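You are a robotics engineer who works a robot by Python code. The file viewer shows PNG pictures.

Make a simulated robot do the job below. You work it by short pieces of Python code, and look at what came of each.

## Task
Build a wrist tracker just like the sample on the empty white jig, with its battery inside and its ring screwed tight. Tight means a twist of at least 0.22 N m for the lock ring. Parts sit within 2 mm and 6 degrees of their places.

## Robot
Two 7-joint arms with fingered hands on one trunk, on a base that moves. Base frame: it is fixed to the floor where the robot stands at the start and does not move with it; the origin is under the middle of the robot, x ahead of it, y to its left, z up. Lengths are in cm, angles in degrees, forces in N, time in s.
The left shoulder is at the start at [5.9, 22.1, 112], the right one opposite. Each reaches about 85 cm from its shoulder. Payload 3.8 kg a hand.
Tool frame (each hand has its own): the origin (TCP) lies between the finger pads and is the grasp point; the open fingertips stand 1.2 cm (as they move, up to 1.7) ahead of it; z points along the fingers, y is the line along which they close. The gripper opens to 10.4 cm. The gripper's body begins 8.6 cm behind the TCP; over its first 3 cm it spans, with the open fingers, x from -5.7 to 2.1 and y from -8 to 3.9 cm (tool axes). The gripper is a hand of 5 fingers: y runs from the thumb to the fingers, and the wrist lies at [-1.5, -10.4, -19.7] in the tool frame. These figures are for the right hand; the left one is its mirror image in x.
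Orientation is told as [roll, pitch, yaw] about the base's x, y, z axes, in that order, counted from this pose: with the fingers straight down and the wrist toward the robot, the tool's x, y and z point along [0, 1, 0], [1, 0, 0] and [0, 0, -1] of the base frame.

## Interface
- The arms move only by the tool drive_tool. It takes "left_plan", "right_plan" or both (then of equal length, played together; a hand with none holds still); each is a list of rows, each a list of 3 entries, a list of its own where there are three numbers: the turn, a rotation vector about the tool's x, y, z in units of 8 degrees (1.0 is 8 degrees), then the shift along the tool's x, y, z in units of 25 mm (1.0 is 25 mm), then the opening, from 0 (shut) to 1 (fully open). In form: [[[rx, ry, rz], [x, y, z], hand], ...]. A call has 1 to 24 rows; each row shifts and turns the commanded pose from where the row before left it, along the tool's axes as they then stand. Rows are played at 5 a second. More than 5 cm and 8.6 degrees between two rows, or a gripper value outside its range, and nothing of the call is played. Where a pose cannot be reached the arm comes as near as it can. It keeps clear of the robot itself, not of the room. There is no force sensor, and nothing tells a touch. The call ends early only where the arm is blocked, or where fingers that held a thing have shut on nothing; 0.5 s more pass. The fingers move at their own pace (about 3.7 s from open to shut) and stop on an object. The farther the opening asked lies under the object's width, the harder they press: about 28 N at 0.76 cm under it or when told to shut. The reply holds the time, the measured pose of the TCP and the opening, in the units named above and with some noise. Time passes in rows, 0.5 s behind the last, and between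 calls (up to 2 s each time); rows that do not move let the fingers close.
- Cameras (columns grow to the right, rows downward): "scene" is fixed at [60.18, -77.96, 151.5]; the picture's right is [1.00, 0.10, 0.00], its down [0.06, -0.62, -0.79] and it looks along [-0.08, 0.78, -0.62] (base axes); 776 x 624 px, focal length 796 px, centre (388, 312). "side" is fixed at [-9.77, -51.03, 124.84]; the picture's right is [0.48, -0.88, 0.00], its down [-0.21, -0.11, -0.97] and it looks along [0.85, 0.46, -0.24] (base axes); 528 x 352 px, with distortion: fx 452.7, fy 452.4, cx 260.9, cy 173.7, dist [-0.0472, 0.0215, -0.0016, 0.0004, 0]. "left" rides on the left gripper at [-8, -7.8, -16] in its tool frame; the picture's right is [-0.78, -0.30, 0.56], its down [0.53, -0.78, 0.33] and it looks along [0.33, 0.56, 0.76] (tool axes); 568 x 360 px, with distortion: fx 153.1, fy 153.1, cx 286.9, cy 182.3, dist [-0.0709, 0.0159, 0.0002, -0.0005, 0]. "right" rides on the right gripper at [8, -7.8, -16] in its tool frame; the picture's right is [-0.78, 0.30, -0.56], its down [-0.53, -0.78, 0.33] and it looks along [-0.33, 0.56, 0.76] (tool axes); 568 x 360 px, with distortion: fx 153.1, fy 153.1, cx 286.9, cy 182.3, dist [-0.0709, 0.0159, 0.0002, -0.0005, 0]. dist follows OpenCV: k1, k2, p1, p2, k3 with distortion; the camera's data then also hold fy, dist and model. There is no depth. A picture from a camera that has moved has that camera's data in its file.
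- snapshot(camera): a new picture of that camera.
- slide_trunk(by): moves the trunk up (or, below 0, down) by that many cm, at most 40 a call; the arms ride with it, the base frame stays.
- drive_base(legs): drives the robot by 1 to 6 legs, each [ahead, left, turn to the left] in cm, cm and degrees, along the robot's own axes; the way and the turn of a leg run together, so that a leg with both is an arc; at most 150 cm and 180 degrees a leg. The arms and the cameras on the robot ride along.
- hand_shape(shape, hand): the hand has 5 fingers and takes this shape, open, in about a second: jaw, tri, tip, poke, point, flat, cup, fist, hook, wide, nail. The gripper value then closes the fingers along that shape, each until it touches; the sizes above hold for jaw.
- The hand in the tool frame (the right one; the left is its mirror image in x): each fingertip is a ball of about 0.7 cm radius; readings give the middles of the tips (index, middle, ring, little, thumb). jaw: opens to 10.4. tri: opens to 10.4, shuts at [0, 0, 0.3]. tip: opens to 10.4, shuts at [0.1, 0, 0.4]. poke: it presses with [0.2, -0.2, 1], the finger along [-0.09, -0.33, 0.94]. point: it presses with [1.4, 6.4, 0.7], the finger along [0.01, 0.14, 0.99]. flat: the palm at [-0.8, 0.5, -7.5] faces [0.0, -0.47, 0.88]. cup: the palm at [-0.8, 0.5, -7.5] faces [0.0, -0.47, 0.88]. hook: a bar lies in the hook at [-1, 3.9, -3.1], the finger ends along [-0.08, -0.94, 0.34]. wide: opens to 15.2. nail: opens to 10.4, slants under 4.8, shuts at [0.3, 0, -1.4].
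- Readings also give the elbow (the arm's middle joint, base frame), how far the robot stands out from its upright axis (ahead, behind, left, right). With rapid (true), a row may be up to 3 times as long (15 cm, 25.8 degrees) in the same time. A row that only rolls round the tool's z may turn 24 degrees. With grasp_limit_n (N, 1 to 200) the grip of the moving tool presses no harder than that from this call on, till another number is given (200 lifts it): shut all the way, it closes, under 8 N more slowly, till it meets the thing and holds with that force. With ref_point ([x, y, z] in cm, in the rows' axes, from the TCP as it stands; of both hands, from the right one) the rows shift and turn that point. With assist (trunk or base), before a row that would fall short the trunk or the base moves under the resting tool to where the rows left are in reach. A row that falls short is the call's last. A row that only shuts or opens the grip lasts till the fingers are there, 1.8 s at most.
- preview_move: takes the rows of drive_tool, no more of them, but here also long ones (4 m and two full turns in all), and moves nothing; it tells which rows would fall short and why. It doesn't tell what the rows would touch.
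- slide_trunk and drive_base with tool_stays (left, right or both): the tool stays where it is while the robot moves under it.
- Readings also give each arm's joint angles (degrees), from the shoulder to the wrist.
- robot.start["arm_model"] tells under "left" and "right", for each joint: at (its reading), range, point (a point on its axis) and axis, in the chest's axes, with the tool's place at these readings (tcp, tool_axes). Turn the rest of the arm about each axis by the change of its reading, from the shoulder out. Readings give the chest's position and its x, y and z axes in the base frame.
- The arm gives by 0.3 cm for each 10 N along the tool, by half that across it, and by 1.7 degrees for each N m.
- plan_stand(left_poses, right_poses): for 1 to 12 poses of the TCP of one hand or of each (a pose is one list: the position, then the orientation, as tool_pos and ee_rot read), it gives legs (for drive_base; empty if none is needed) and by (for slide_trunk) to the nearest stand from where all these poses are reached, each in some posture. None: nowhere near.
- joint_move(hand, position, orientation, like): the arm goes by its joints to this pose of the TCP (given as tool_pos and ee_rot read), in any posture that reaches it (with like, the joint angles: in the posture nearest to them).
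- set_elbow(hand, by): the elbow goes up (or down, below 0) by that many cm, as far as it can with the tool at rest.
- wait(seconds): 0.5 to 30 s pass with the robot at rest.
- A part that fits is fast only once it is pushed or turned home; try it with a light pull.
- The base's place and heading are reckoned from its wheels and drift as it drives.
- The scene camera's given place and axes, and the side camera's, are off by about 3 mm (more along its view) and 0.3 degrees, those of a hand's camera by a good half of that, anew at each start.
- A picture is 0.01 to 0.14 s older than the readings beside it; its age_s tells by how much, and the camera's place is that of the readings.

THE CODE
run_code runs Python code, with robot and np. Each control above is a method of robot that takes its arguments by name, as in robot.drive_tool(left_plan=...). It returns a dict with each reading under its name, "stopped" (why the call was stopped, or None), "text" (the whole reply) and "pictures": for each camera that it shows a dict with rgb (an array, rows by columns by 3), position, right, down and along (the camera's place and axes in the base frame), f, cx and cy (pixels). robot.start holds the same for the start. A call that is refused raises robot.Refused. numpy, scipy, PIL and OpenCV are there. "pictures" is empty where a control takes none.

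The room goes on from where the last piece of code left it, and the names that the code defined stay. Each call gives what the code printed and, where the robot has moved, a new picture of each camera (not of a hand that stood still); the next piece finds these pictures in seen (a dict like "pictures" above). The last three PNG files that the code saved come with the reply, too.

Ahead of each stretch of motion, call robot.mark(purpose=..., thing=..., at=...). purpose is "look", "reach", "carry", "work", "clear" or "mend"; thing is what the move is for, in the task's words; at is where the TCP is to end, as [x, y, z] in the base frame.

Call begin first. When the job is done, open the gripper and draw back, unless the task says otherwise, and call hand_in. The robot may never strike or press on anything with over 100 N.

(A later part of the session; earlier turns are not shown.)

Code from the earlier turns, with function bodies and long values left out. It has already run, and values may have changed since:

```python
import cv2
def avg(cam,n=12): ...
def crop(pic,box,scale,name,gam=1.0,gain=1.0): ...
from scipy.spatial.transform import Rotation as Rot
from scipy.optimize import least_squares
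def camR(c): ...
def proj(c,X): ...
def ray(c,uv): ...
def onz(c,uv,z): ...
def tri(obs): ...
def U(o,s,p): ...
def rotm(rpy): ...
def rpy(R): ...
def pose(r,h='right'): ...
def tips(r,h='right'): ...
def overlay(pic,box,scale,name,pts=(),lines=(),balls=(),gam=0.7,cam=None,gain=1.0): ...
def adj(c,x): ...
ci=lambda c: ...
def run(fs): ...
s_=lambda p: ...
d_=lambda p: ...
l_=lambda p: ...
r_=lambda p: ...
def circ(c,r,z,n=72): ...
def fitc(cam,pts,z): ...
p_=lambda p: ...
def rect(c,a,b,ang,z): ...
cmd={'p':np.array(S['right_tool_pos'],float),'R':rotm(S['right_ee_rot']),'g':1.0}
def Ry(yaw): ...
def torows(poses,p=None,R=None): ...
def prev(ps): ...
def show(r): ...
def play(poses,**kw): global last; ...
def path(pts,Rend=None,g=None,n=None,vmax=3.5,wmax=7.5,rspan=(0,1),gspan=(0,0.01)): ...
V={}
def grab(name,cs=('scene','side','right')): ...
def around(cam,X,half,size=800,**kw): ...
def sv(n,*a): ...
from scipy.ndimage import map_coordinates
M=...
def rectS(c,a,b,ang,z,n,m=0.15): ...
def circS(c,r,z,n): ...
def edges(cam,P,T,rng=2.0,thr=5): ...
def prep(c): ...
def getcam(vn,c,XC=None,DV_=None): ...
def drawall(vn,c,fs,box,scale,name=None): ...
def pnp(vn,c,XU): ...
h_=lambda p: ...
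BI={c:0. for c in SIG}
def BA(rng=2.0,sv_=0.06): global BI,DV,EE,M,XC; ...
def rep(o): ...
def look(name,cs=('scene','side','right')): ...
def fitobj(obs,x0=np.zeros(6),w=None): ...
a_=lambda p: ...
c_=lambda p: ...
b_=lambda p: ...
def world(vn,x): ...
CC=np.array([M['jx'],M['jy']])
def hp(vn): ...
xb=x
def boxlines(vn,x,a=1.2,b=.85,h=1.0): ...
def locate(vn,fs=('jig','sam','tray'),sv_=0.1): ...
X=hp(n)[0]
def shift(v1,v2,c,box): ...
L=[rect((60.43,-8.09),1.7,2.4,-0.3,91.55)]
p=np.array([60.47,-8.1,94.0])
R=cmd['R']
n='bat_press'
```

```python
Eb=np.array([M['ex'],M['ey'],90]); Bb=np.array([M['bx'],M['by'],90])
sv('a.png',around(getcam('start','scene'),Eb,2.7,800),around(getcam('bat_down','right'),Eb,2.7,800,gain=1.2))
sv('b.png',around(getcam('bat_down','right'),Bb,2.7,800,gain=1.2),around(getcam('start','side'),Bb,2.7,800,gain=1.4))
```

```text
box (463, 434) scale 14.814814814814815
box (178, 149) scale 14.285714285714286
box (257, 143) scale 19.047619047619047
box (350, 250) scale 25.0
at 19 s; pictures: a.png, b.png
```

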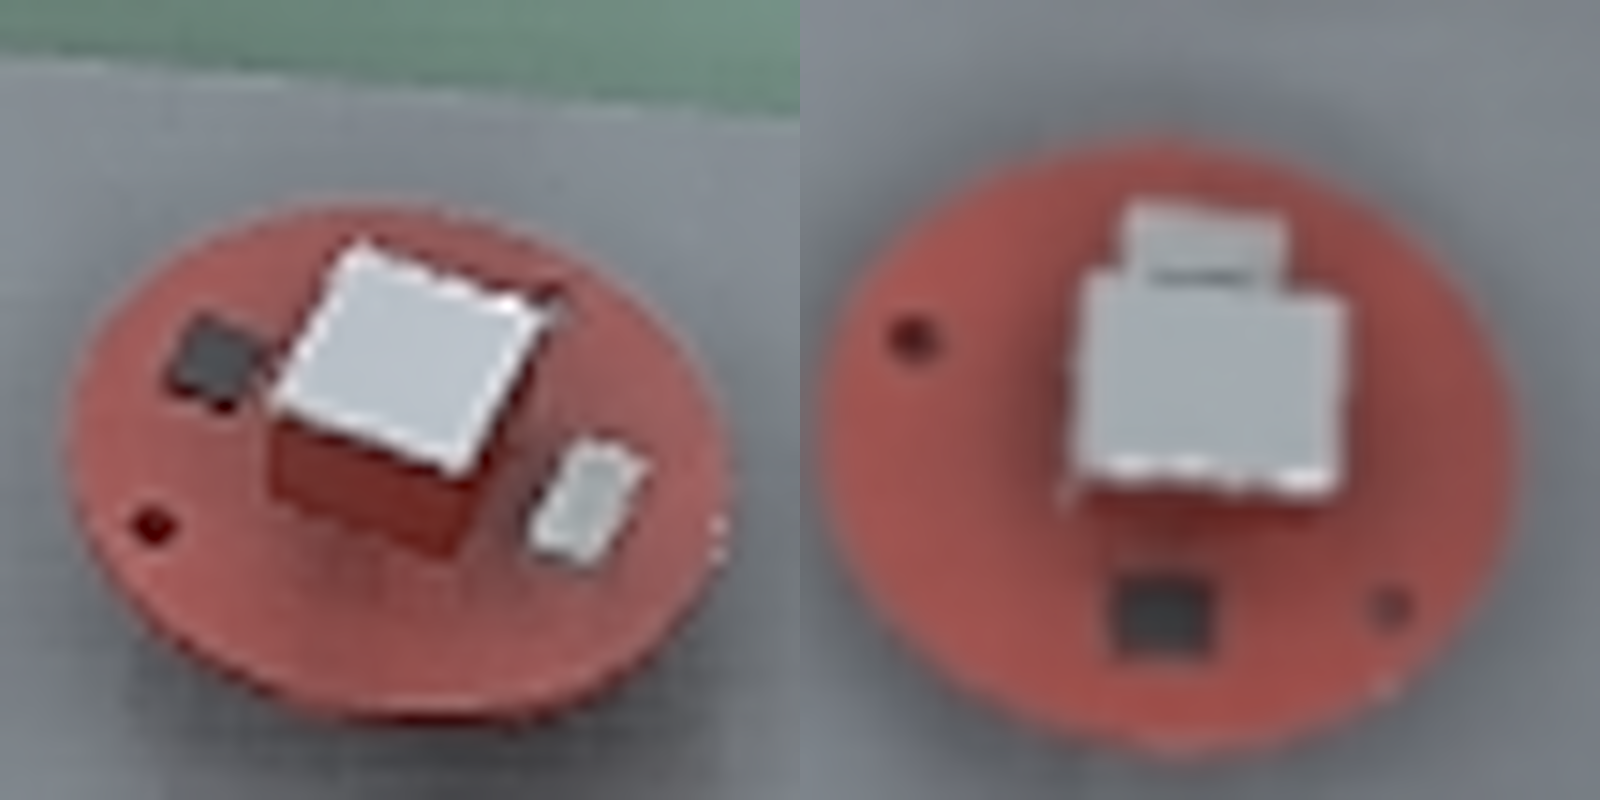

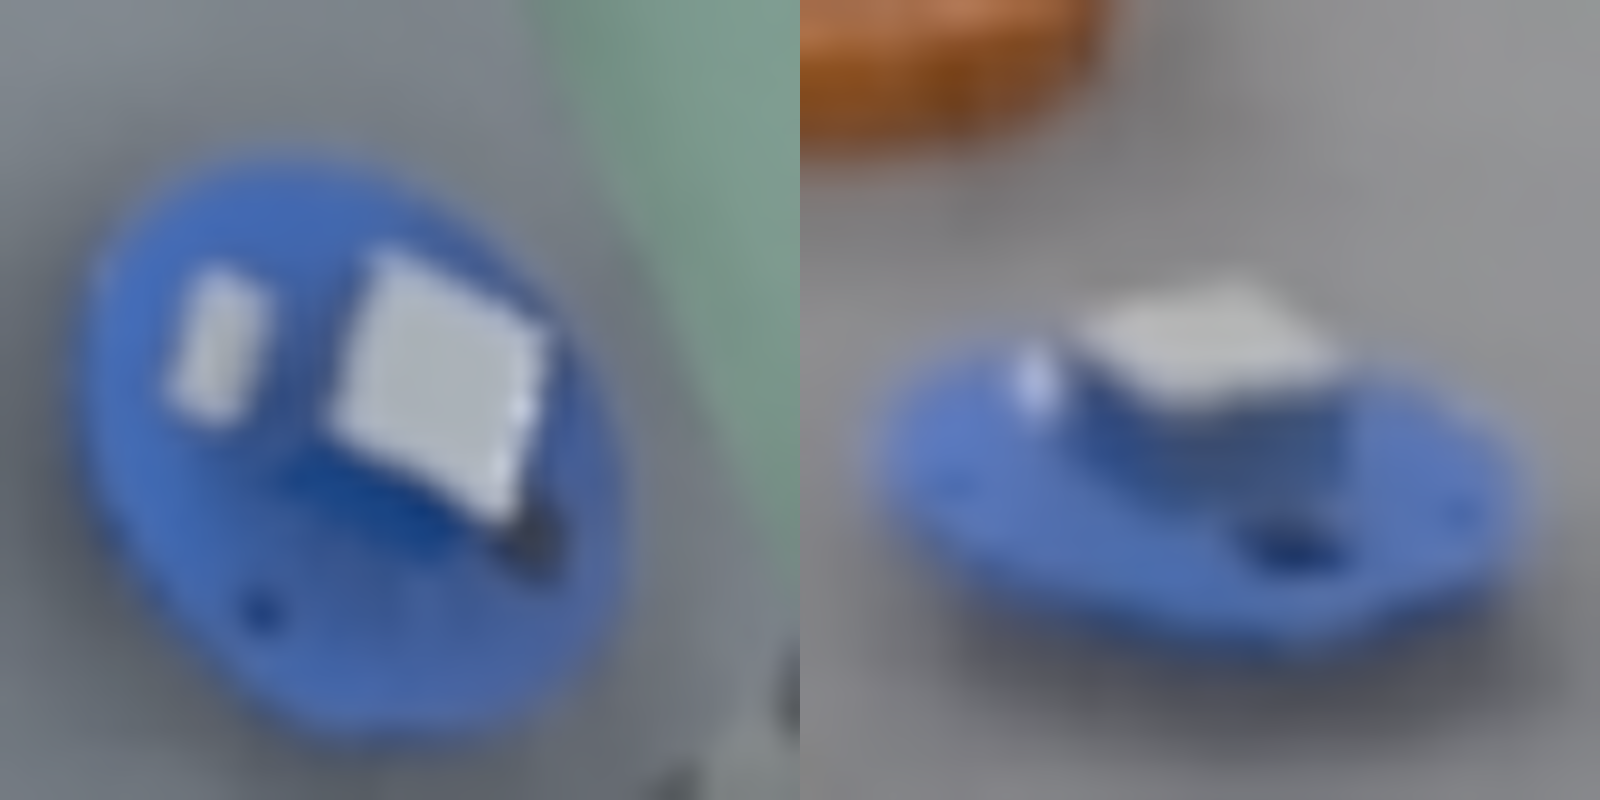

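```python
SC=getcam('start','scene');SD=getcam('start','side');HD=getcam('bat_down','right')
def pol(X,c): d=np.array(X[:2])-c[:2]; return np.array([np.hypot(*d),np.degrees(np.arctan2(d[1],d[0]))%360])
h1=tri([(SC,p_((360,212))),(HD,U((257,143),19.05,(260,612))),(SD,U((350,250),25,(152,485)))]); h2=tri([(SC,p_((569,748))),(SD,U((350,250),25,(663,512)))])
print(h1,h2); print([pol(onz(SC,p_(p),89.5),Bb) for p in [(360,212),(569,748)]],pol(onz(HD,U((257,143),19.05,(260,612)),89.5),Bb))
print([pol(onz(HD,U((178,149),14.286,p),89.5),Eb)-[0,M['ea']] for p in [(112,340),(590,608)]],[pol(onz(SC,U((463,434),14.81,p),89.5),Eb)-[0,M['ea']] for p in [(550,310),(153,526)]])
for z in [92.05,92.15]: print([pol(onz(SC,U((428,328),15.385,p),z),np.array([60.43,-8.09])) for p in [(491,150),(242,405)]])
print([pol(onz(SC,U((428,328),15.385,p),91.58),np.array([60.43,-8.09])) for p in [(491,203),(243,220)]])
p=cmd['p'].copy()
robot.mark(purpose='work',thing='battery',at=[60.47,-8.1,92.2])
r=play([(p-[0,0,0.15],R,0.0),(p-[0,0,0.3],R,0.0)])
robot.mark(purpose='clear',thing='battery',at=[60.47,-8.1,94.5])
r=play(path([(60.47,-8.1,94.5)],n=3))
robot.mark(purpose='reach',thing='blue board',at=[63.95,-32.08,90.88])
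r=play(path([(60.8,-11,98),(63.9,-31,98),(63.97,-32.08,93.2)],Ry(48.6),g=0.23))
n='brd_hover'; look(n); locate(n,['jig','tray','blue','bblk','red'])
T=tips(last); B=[(T[0],.7),(T[4],.7)]
L=[circ(Bb,M['br'],M['bz']),rect(Bb,1.4,1.6,M['ba'],M['kz'])]
sv('a.png',*[around(getcam(n,c),Bb+[0,0,1],4.5,600,lines=L,balls=B,gam=0.6,gain=1.1) for c in ['scene','side','right']])
L=[rect((60.43,-8.09),1.7,2.4,-0.3,91.55)]
sv('b.png',*[around(getcam(n,c),[*CC,92],3.2,700,lines=L,gam=0.55,gain=1.1) for c in ['scene','side']])
```

```text
(array([ 62.94, -30.6 ,  89.54]), array([[-0.09,  0.17],
       [-0.08, -0.03],
       [-0.14, -0.28]])) (array([ 64.1 , -33.96,  89.55]), array([[-0.01,  0.03],
       [-0.04, -0.05]]))
[array([  1.86, 121.22]), array([  1.79, 276.33])] [  1.79 122.74]
[array([ 1.85, 74.64]), array([  1.81, 228.93])] [array([ 1.78, 75.68]), array([  1.81, 227.28])]
[array([ 1.87, 75.37]), array([  1.81, 225.34])]
[array([ 1.75, 74.41]), array([  1.89, 227.82])]
[array([ 1.81, 74.15]), array([  1.94, 134.71])]
{'stopped': None, 'time_s': 19.7, 'right_tool_pos': [60.53, -8.0, 92.67], 'right_ee_rot': [0.3, -0.2, -2.5], 'right_gripper_width': 0.03, 'right_fingertips': [[0.22, 0.49, 0.42], [-0.98, -0.26, -5.32], [-2.55, -0.63, -6.17], [-3.56, -0.72, -6.55], [-0.05, -0.59, 0.29]], 'right_joint angles': [-65.5, 146.9, 72.4, 96.0, 65.2, -65.0, 73.9], 'robot x, y, heading': [0.08, -0.23, 0.1], 'chest position': [1.87, -0.02, 112.66]}
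cmd [60.47 -8.1  92.2 ] [ 0.   0.  -2.3] 0.0
{'stopped': None, 'time_s': 20.7, 'right_tool_pos': [60.69, -8.14, 94.46], 'right_ee_rot': [0.1, 0.0, -2.5], 'right_gripper_width': 0.03, 'right_fingertips': [[0.22, 0.49, 0.42], [-0.91, -0.26, -5.55], [-2.5, -0.65, -6.31], [-3.73, -0.56, -6.82], [-0.19, -0.53, 0.25]], 'right_joint angles': [-64.5, 146.6, 74.2, 95.7, 67.1, -66.9, 71.9], 'robot x, y, heading': [0.08, -0.23, 0.1], 'chest position': [2.02, -0.01, 112.59]}
cmd [60.47 -8.1  94.5 ] [ 0.   0.  -2.3] 0.0
{'stopped': None, 'time_s': 23.6, 'right_tool_pos': [64.11, -32.13, 93.36], 'right_ee_rot': [0.3, 0.0, 48.7], 'right_gripper_width': 2.75, 'right_fingertips': [[-0.05, 2.11, 0.42], [-0.91, -0.44, -4.76], [-2.48, -0.73, -5.58], [-3.62, -0.83, -6.18], [0.01, -1.95, 0.32]], 'right_joint angles': [-61.2, 129.0, 59.5, 64.4, 135.9, -54.8, -50.9], 'robot x, y, heading': [0.08, -0.23, 0.1], 'chest position': [2.06, 0.03, 112.54]}
cmd [ 63.97 -32.08  93.2 ] [ 0.   0.  48.6] 0.23
hand [ 63.9  -32.08  93.11] [ 0.28 -0.08 48.65] dv [ 0.03  0.03  0.09 -0.09  0.1   0.08] 136
box (434, 479) scale 6.0
box (340, 235) scale 11.538461538461538
box (241, 182) scale 8.823529411764707
box (427, 319) scale 12.5
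box (222, 220) scale 20.58823529411765
at 24 s; pictures: scene, right, side, a.png, b.png
```

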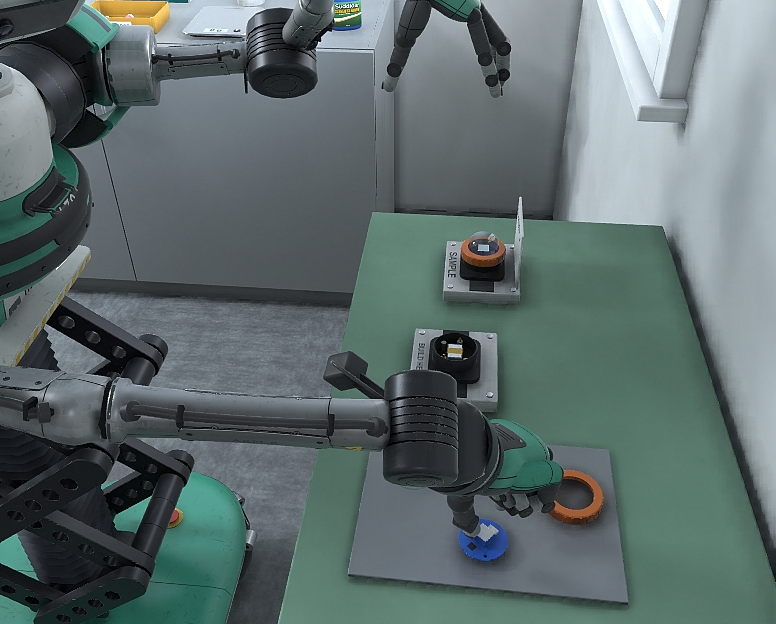

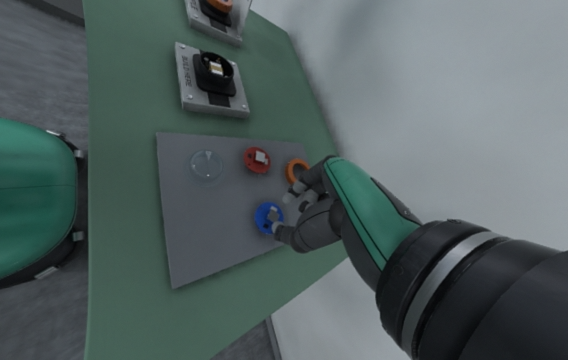

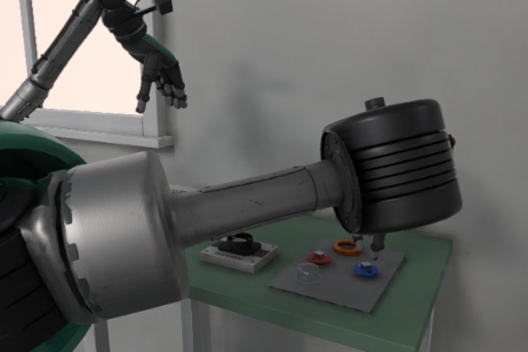

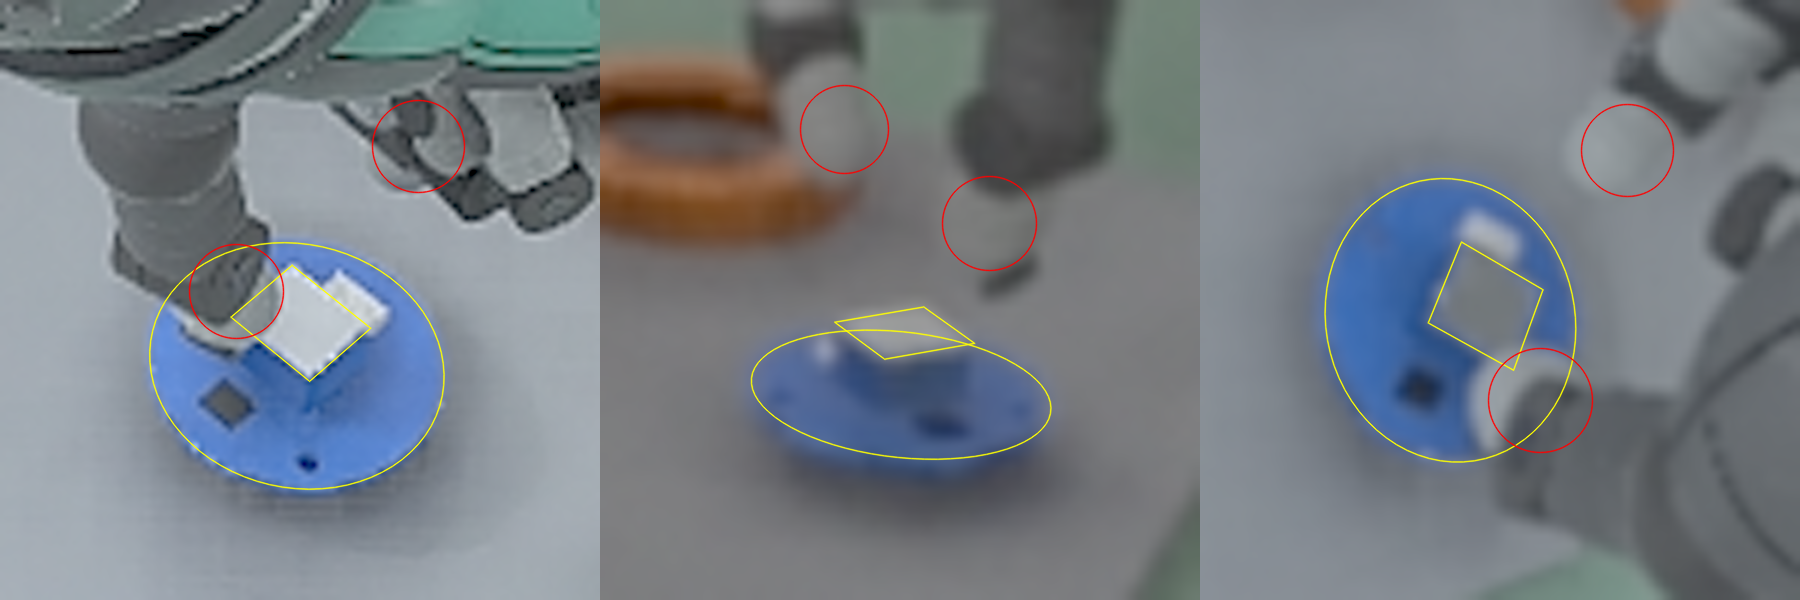

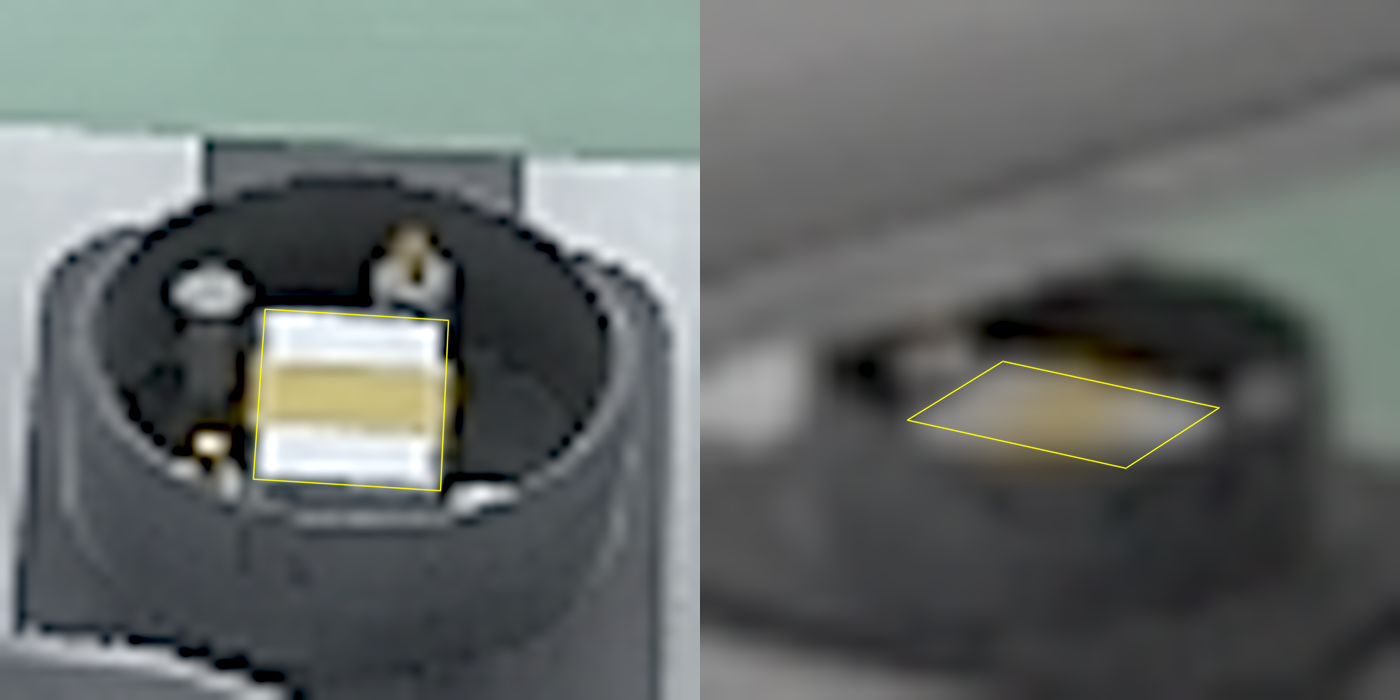

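```python
robot.mark(purpose='reach',thing='blue board',at=[64.0,-32.2,90.92])
r=play(path([(64.0,-32.2,90.92)],n=4))
n='brd_down'; look(n); locate(n,['jig','tray','blue','bblk','red'])
def tp(n): 
    p,R=hp(n); return p+np.array(V[n]['r']['right_fingertips'])@R.T
T=tp(n); B=[(T[0],.7),(T[4],.7)]; print(T[[0,4]],T[[0,4]].mean(0))
L=[circ(Bb,M['br'],M['bz']),rect(Bb,1.4,1.6,M['ba'],M['kz'])]
sv('a.png',*[around(getcam(n,c),Bb+[0,0,0.5],3.5,600,lines=L,balls=B,gam=0.6,gain=1.1) for c in ['scene','side','right']])
```

```text
{'stopped': None, 'time_s': 24.8, 'right_tool_pos': [64.19, -32.39, 90.95], 'right_ee_rot': [0.3, 0.1, 48.7], 'right_gripper_width': 2.75, 'right_fingertips': [[-0.05, 2.11, 0.42], [-0.91, -0.44, -4.76], [-2.48, -0.73, -5.58], [-3.62, -0.83, -6.18], [0.01, -1.95, 0.32]], 'right_joint angles': [-62.8, 129.7, 56.7, 63.8, 138.8, -52.0, -53.7], 'robot x, y, heading': [0.08, -0.23, 0.1], 'chest position': [1.89, 0.01, 112.8]}
cmd [ 64.   -32.2   90.92] [ 0.   0.  48.6] 0.23
hand [ 63.93 -32.28  90.77] [ 0.22 -0.03 48.56] dv [-0.05  0.02  0.01 -0.08  0.03 -0.02] 129
[[ 65.36 -30.73  90.35]
 [ 62.63 -33.74  90.45]] [ 63.99 -32.24  90.4 ]
box (445, 493) scale 7.6923076923076925
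box (346, 243) scale 15.0
box (252, 183) scale 10.344827586206897
at 25 s; pictures: scene, right, side, a.png
```

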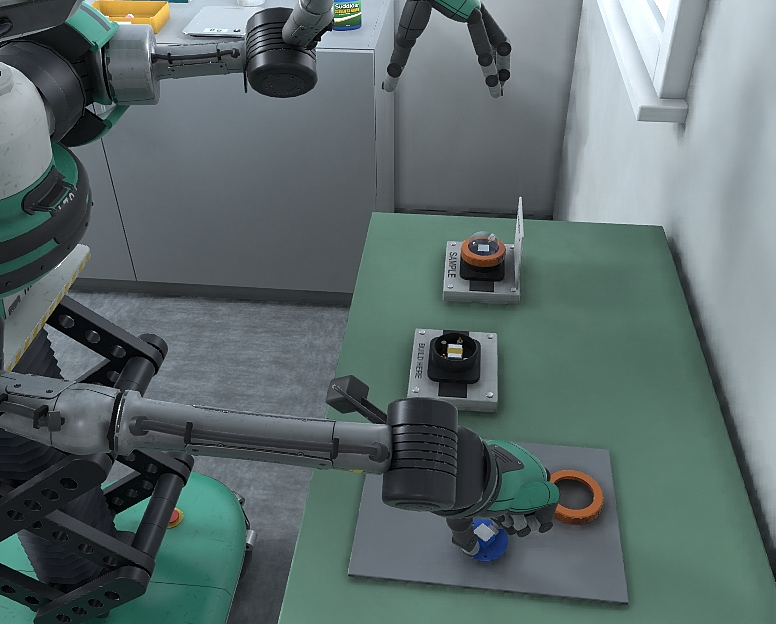

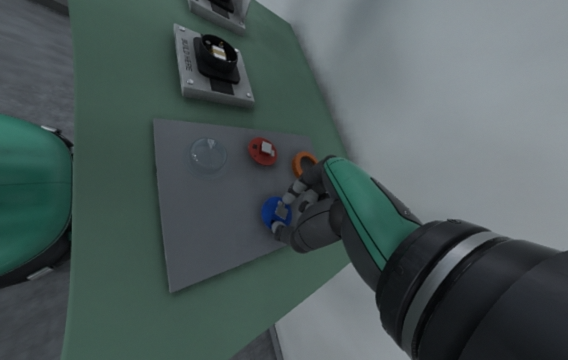

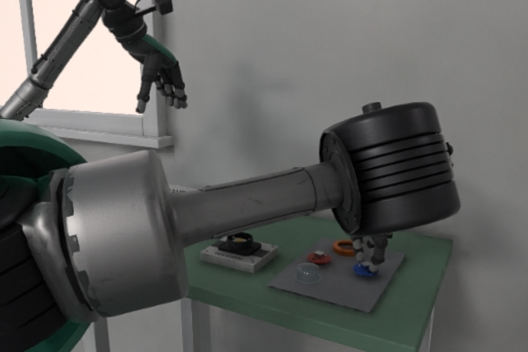

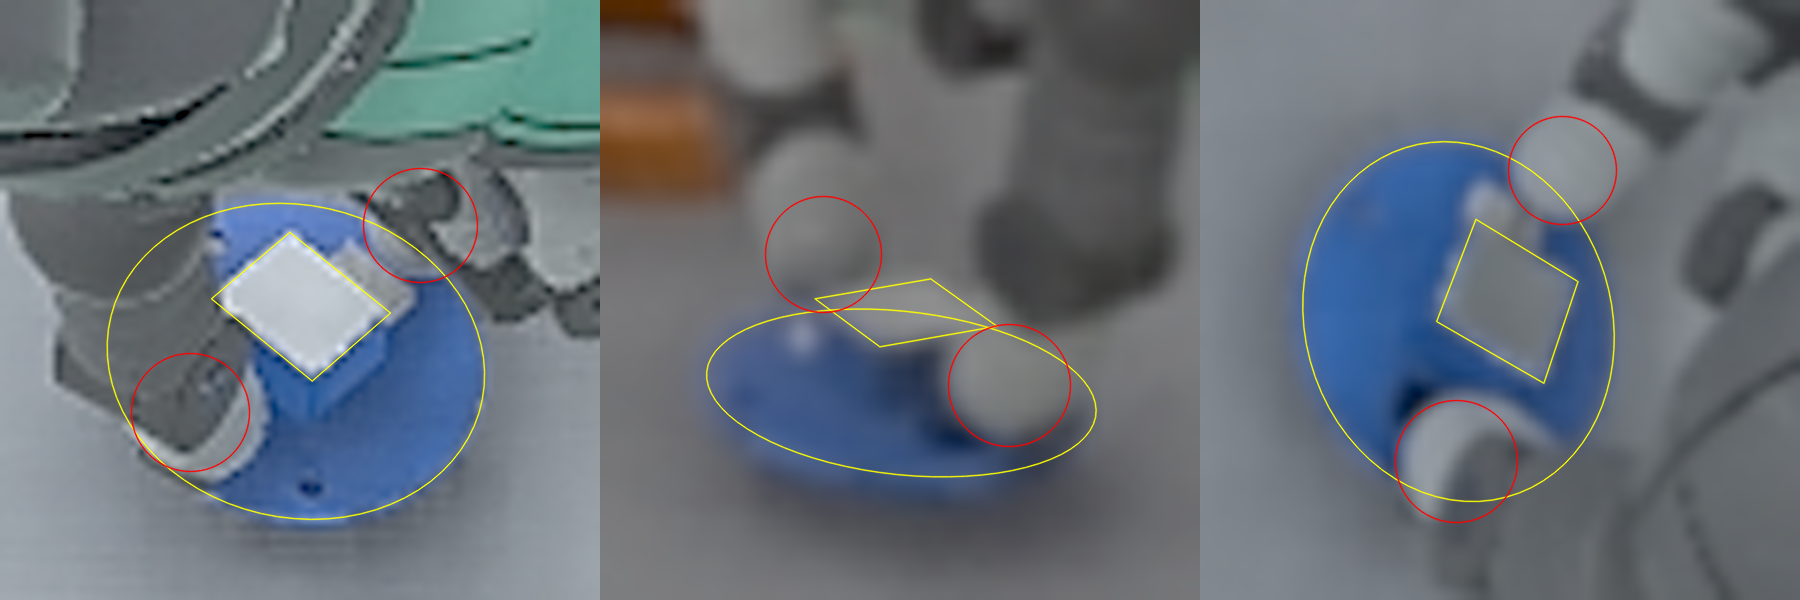

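```python
p=cmd['p']+[-0.05,0.04,0.06]; R=cmd['R']
r=play([(p,R,0.23),(p,R,0.0),(p,R,0.0)],grasp_limit_n=6)
n='brd_grip'; look(n); locate(n,['jig','tray','red'])
T=tp(n); B=[(T[0],.7),(T[4],.7)]; print(T[[0,4]],T[[0,4]].mean(0))
sv('a.png',*[around(getcam(n,c),Bb+[0,0,0.5],3.5,600,lines=L,gam=0.6,gain=1.1) for c in ['scene','side','right']])
```

```text
{'stopped': None, 'time_s': 26.9, 'right_tool_pos': [64.06, -32.21, 90.95], 'right_ee_rot': [0.2, 0.0, 48.6], 'right_gripper_width': 1.32, 'right_fingertips': [[0.06, 1.27, 0.42], [-0.9, -0.38, -5.44], [-2.41, -0.67, -6.13], [-3.59, -0.6, -6.67], [-0.03, -1.28, 0.31]], 'right_joint angles': [-62.7, 129.7, 56.8, 63.8, 138.9, -52.0, -53.6], 'robot x, y, heading': [0.08, -0.23, 0.1], 'chest position': [1.88, 0.03, 112.8]}
cmd [ 63.95 -32.16  90.98] [ 0.   0.  48.6] 0.0
hand [ 63.92 -32.28  90.86] [ 0.19 -0.1  48.5 ] dv [-0.02  0.15  0.04 -0.11  0.05  0.01] 101
[[ 64.72 -31.28  90.44]
 [ 63.1  -33.25  90.55]] [ 63.91 -32.27  90.5 ]
box (445, 493) scale 7.6923076923076925
box (346, 243) scale 15.0
box (253, 184) scale 10.714285714285714
at 27 s; pictures: scene, right, side, a.png
```

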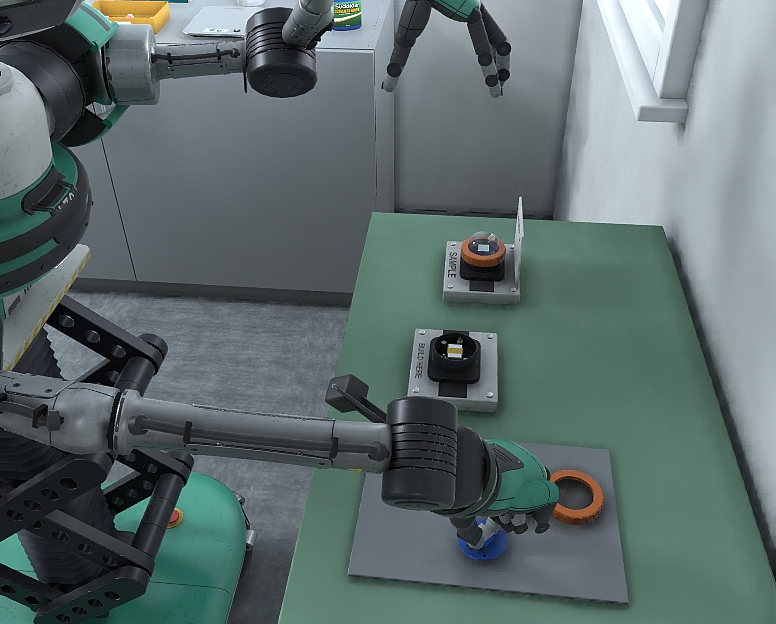

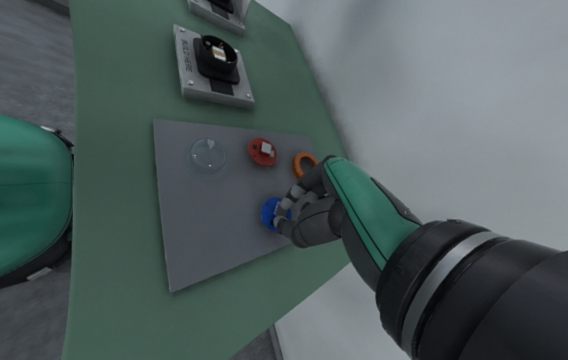

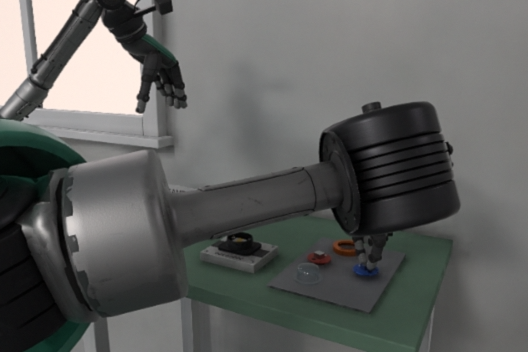

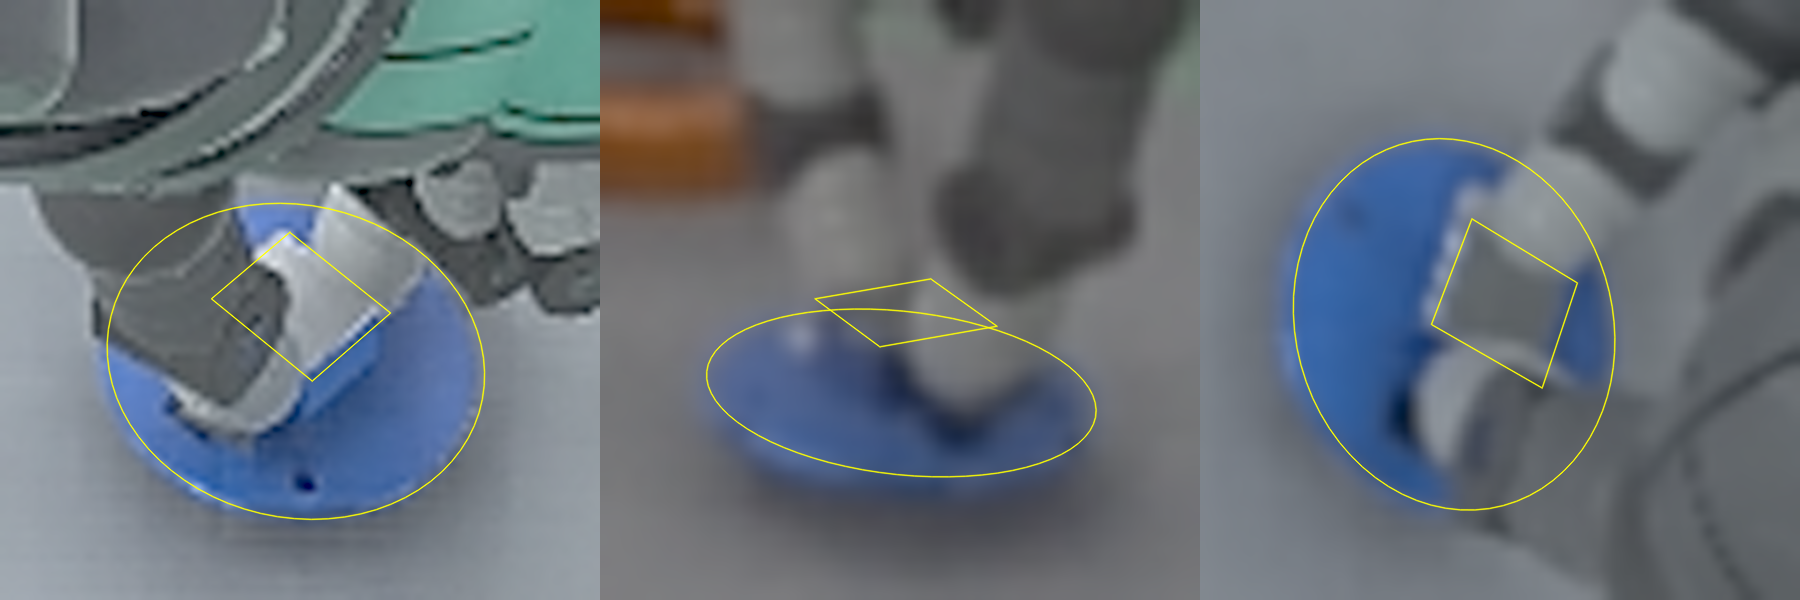

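```python
robot.mark(purpose='carry',thing='blue board',at=[60.47,-8.2,93.1])
r=play(path([cmd['p']+[0,0,3.2]],n=5))
n='brd_lift'; look(n); locate(n,['jig','tray','red'])
X=hp(n)[0]
sv('a.png',*[around(getcam(n,c),X-[0,0,1.2],3.5,600,gam=0.6,gain=1.1) for c in ['scene','side','right']])
```

```text
{'stopped': None, 'time_s': 28.2, 'right_tool_pos': [64.2, -32.22, 94.28], 'right_ee_rot': [0.1, 0.0, 48.6], 'right_gripper_width': 1.31, 'right_fingertips': [[0.06, 1.27, 0.42], [-0.82, -0.19, -5.86], [-2.47, -0.43, -6.61], [-3.7, -0.48, -7.11], [-0.04, -1.26, 0.21]], 'right_joint angles': [-59.1, 129.7, 56.8, 64.0, 138.0, -55.0, -51.4], 'robot x, y, heading': [0.08, -0.23, 0.1], 'chest position': [1.89, 0.03, 112.8]}
cmd [ 63.95 -32.16  94.18] [ 0.   0.  48.6] 0.0
hand [ 63.92 -32.17  94.11] [ 0.15 -0.03 48.5 ] dv [-0.05  0.04  0.03 -0.06  0.03  0.01] 113
box (446, 477) scale 7.6923076923076925
box (346, 230) scale 14.285714285714286
box (250, 186) scale 10.714285714285714
at 28 s; pictures: scene, right, side, a.png
```

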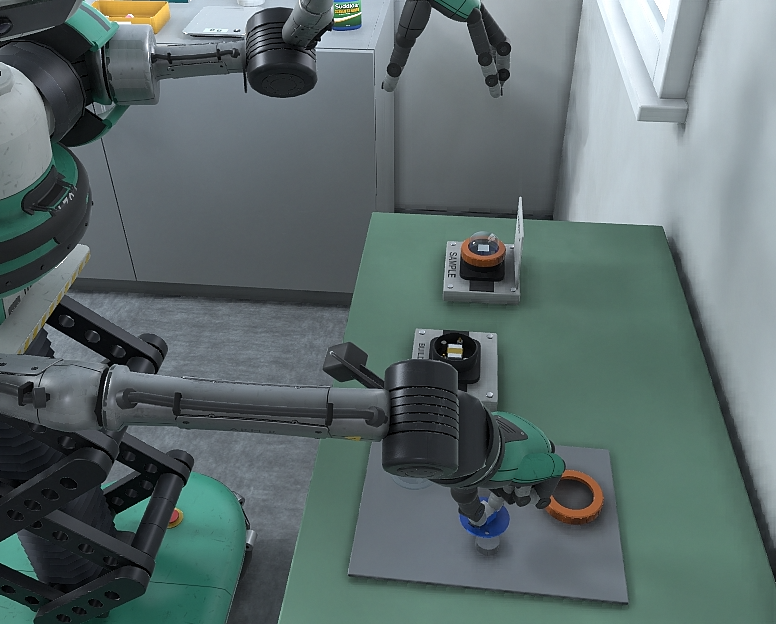

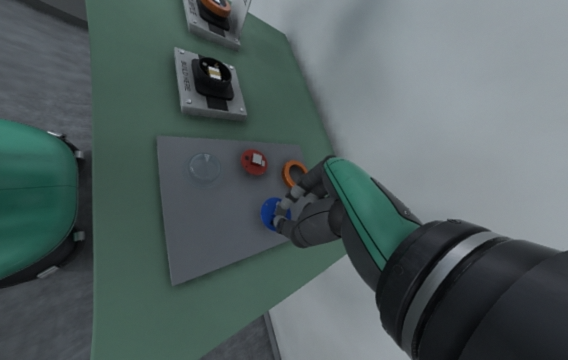

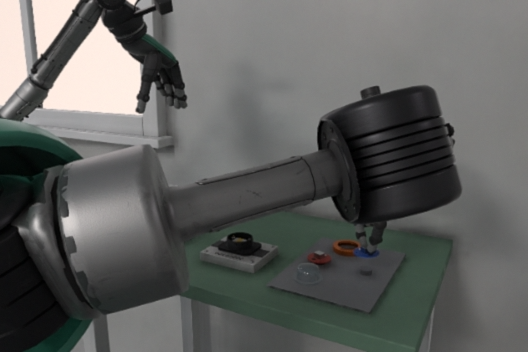

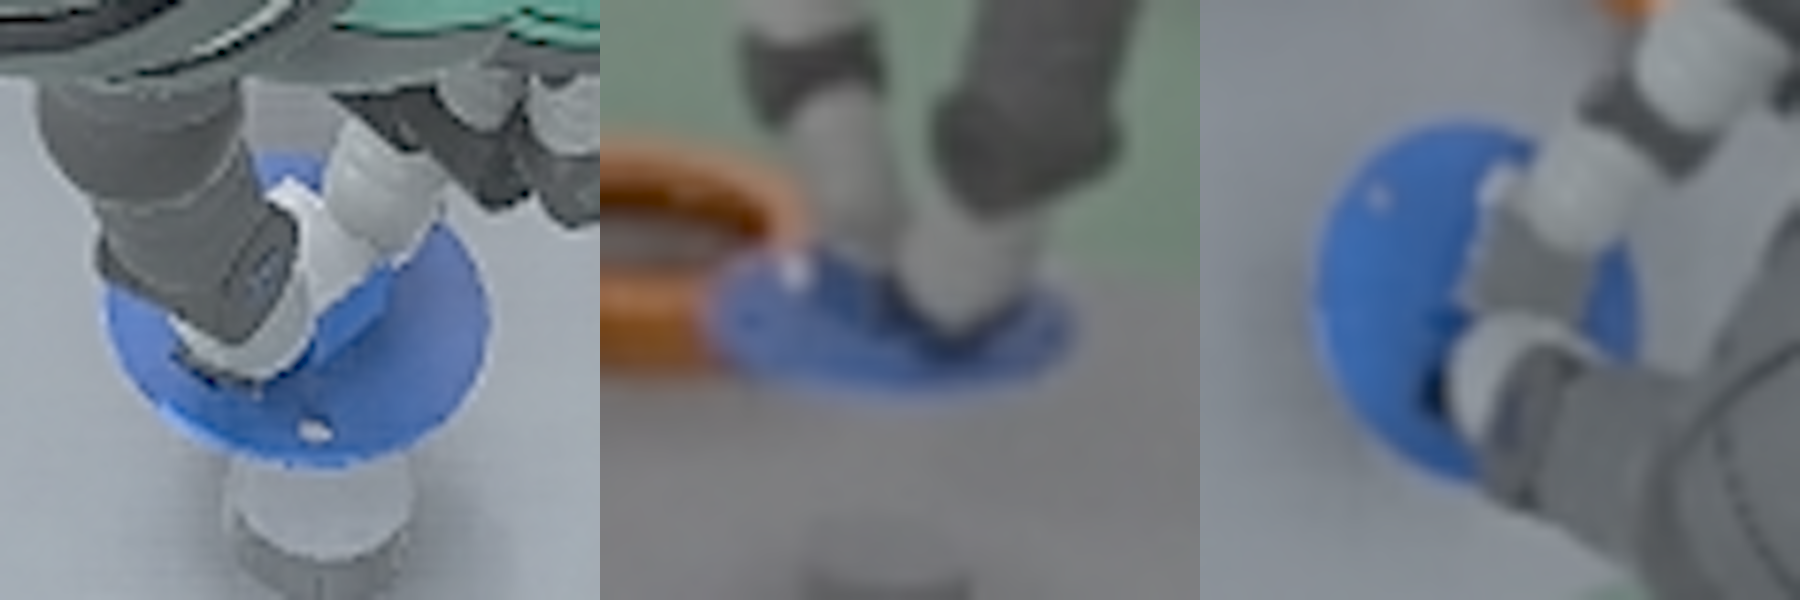

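```python
HO=[np.array([1.82*np.sin(np.radians(a)),1.82*np.cos(np.radians(a)),0.04]) for a in(74.0,228.0)]
def objT(vn,x):
    p,R=hp(vn); return p+R@x[:3],R@Rot.from_rotvec(x[3:],degrees=True).as_matrix()
def fitround(views,x0,rings,pts=(),chk=None,free=(0,1,2,3,4,5),rngs=(2.5,1.5,1.0),thr=8):
    """rings: (radius, z_top, z_bottom, inner) silhouettes in the object frame"""
    x=np.array(x0,float); t=np.arange(60)*2*np.pi/60; N=np.stack([np.cos(t),np.sin(t),0*t],1); TT=np.stack([-np.sin(t),np.cos(t),0*t],1)
    for rng in rngs:
        E=[]
        for vn,c in views:
            cam=getcam(vn,c); p,R=objT(vn,x); d=R.T@(cam['position']-p)
            for rad,z0,z1,inner in rings:
                near=(N@d>rad)^inner; P=N*rad; P[:,2]=np.where(near,z1,z0)
                e=edges(cam,p+P@R.T,TT@R.T,rng,thr)
                if chk:
                    k=[]
                    for a in e:
                        o=proj(cam,p+R@(P[a[0]]+0.05*N[a[0]]))-proj(cam,p+R@P[a[0]]); s=np.sign(o@a[2])*(-1 if inner else 1)
                        col=lambda q:np.array([map_coordinates(cam['f32'][...,j],[[q[1]-.5],[q[0]-.5]],order=1)[0] for j in range(3)])
                        if chk(col(a[1]-s*1.5*a[2]),col(a[1]+s*2.5*a[2])): k.append(a)
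                    e=k
                if e: E.append((vn,c,cam,hp(vn),P[[a[0] for a in e]],np.array([a[1] for a in e]),np.array([a[2] for a in e]),np.array([a[3] for a in e])))
        PP=[(getcam(vn,c),hp(vn),np.array(P),u) for vn,c,P,u in pts]; fr=list(free)
        def f(y,det=False):
            z=x.copy(); z[fr]=y; Ro=Rot.from_rotvec(z[3:],degrees=True).as_matrix(); r=[];D=[]
            for vn,c,cam,(p,R),P,u,nn,sg in E:
                e=((proj(cam,p+(z[:3]+P@Ro.T)@R.T)-u)*nn).sum(1)-sg*BI[c]; D.append((vn,c,len(e),round(float(np.median(abs(e))),2)))
                e=e/0.3; r.append(np.sign(e)*np.sqrt(np.log1p(e*e))*0.7)
            q=[proj(cam,p+R@(z[:3]+Ro@P))-u for cam,(p,R),P,u in PP]
            if det: return D,np.array(q).ravel()
            return np.concatenate(r+[a/0.3 for a in q]+[z[3:]/30])
        s=least_squares(f,x[fr]+1e-3); det=f(s.x,True); x[fr]=s.x
    print(x,det); return x
isblue=lambda i,o:(i[2]-i[0])/(i.sum()+1)>0.11 and (o[2]-o[0])/(o.sum()+1)<0.11
def brdlines(vn,x):
    p,R=objT(vn,x); f=lambda Q:p+Q@R.T
    return [f(circ((0,0),2.26,0)),f(rect((0,0),1.6,1.4,0,-1.0))]+[f(circ(h,0.16,0,12)) for h in HO]
n='brd_lift'
pts1=[(n,'scene',HO[1],U((446,477),7.692,(315,430))),(n,'right',HO[0],U((250,186),10.714,(180,195))),(n,'side',HO[0],U((346,230),14.286,(151,321))),(n,'side',HO[1],U((346,230),14.286,(446,329))),
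      (n,'scene',(0.8,0.7,-1),U((446,477),7.692,(290,177)))]
xd=fitround([(n,c) for c in ['scene','side','right']],[0.15,0,1.3,0,0,0],[(2.26,0,0.13,False)],pts1,isblue)
print(world(n,xd))
sv('a.png',*[around(getcam(n,c),X-[0,0,1.2],3.5,600,lines=brdlines(n,xd),gam=0.6,gain=1.1) for c in ['scene','side','right']])
```

```text
[ 0.16 -0.    1.32  3.94 -0.79 -0.7 ] ([('brd_lift', 'scene', 39, 0.14), ('brd_lift', 'side', 41, 0.21), ('brd_lift', 'right', 42, 0.21)], array([ 0.1 , -0.26,  0.17,  0.23, -0.18,  0.34, -0.14,  0.13,  0.25, -0.46]))
(array([ 63.8 , -32.06,  92.79]), array([-0.62,  3.92, 49.19]))
box (446, 477) scale 7.6923076923076925
box (346, 230) scale 14.285714285714286
box (250, 186) scale 10.714285714285714
at 28 s; pictures: a.png
```

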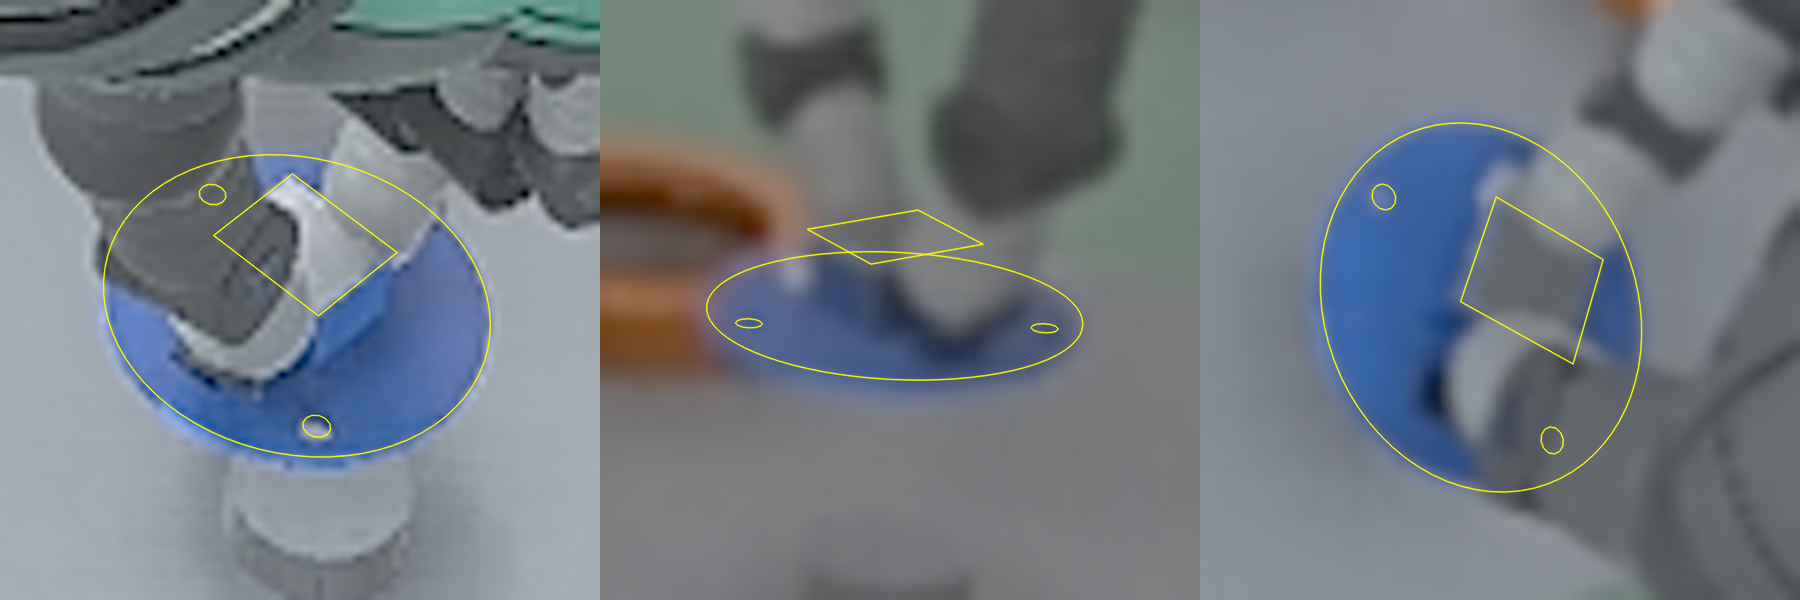

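```python
def handfor(x,P,Rw):
    R=Rw@Rot.from_rotvec(x[3:],degrees=True).as_matrix().T; return np.array(P)-R@x[:3],R
CC=np.array([60.43,-8.09])
p,R=handfor(xd,[*CC,93.0],Ry(-0.1)); p=p+[0.05,0.07,0.08]
robot.mark(purpose='carry',thing='blue board',at=[float(a) for a in p-[0,0,1.28]])
r=play(path([(63.9,-30,97.5),(60.5,-10.5,98.5),p],R,rspan=(0,0.95)))
n='brd_over'; look(n); locate(n); print(world(n,xd))
X=hp(n)[0]
sv('a.png',*[around(getcam(n,c),X-[0,0,1.5],3.5,600,lines=brdlines(n,xd),gam=0.6,gain=1.1) for c in ['scene','side','right']])
sv('b.png',*[around(getcam(n,c),X-[0,0,1.5],3.5,900,gam=0.6,gain=1.1) for c in ['scene','right']])
```

```text
{'stopped': None, 'time_s': 31.0, 'right_tool_pos': [60.51, -8.15, 94.56], 'right_ee_rot': [0.6, -4.0, -0.7], 'right_gripper_width': 1.31, 'right_fingertips': [[0.06, 1.27, 0.42], [-0.82, -0.19, -5.86], [-2.47, -0.43, -6.61], [-3.7, -0.48, -7.11], [-0.04, -1.26, 0.21]], 'right_joint angles': [-56.0, 146.8, 63.4, 99.9, 66.6, -58.6, 77.7], 'robot x, y, heading': [0.08, -0.23, 0.1], 'chest position': [1.94, 0.1, 112.68]}
cmd [60.39 -8.2  94.39] [ 0.81 -3.94 -0.83] 0.0
hand [60.43 -8.21 94.37] [ 0.77 -4.04 -0.68] dv [ 0.17  0.11 -0.    0.04 -0.04  0.03] 95
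(array([60.52, -8.03, 93.06]), array([-0.04, -0.11,  0.05]))
box (424, 311) scale 9.67741935483871
box (221, 214) scale 15.789473684210526
box (250, 188) scale 11.11111111111111
box (424, 311) scale 14.516129032258064
box (250, 188) scale 16.666666666666668
at 31 s; pictures: scene, right, side, a.png, b.png
```

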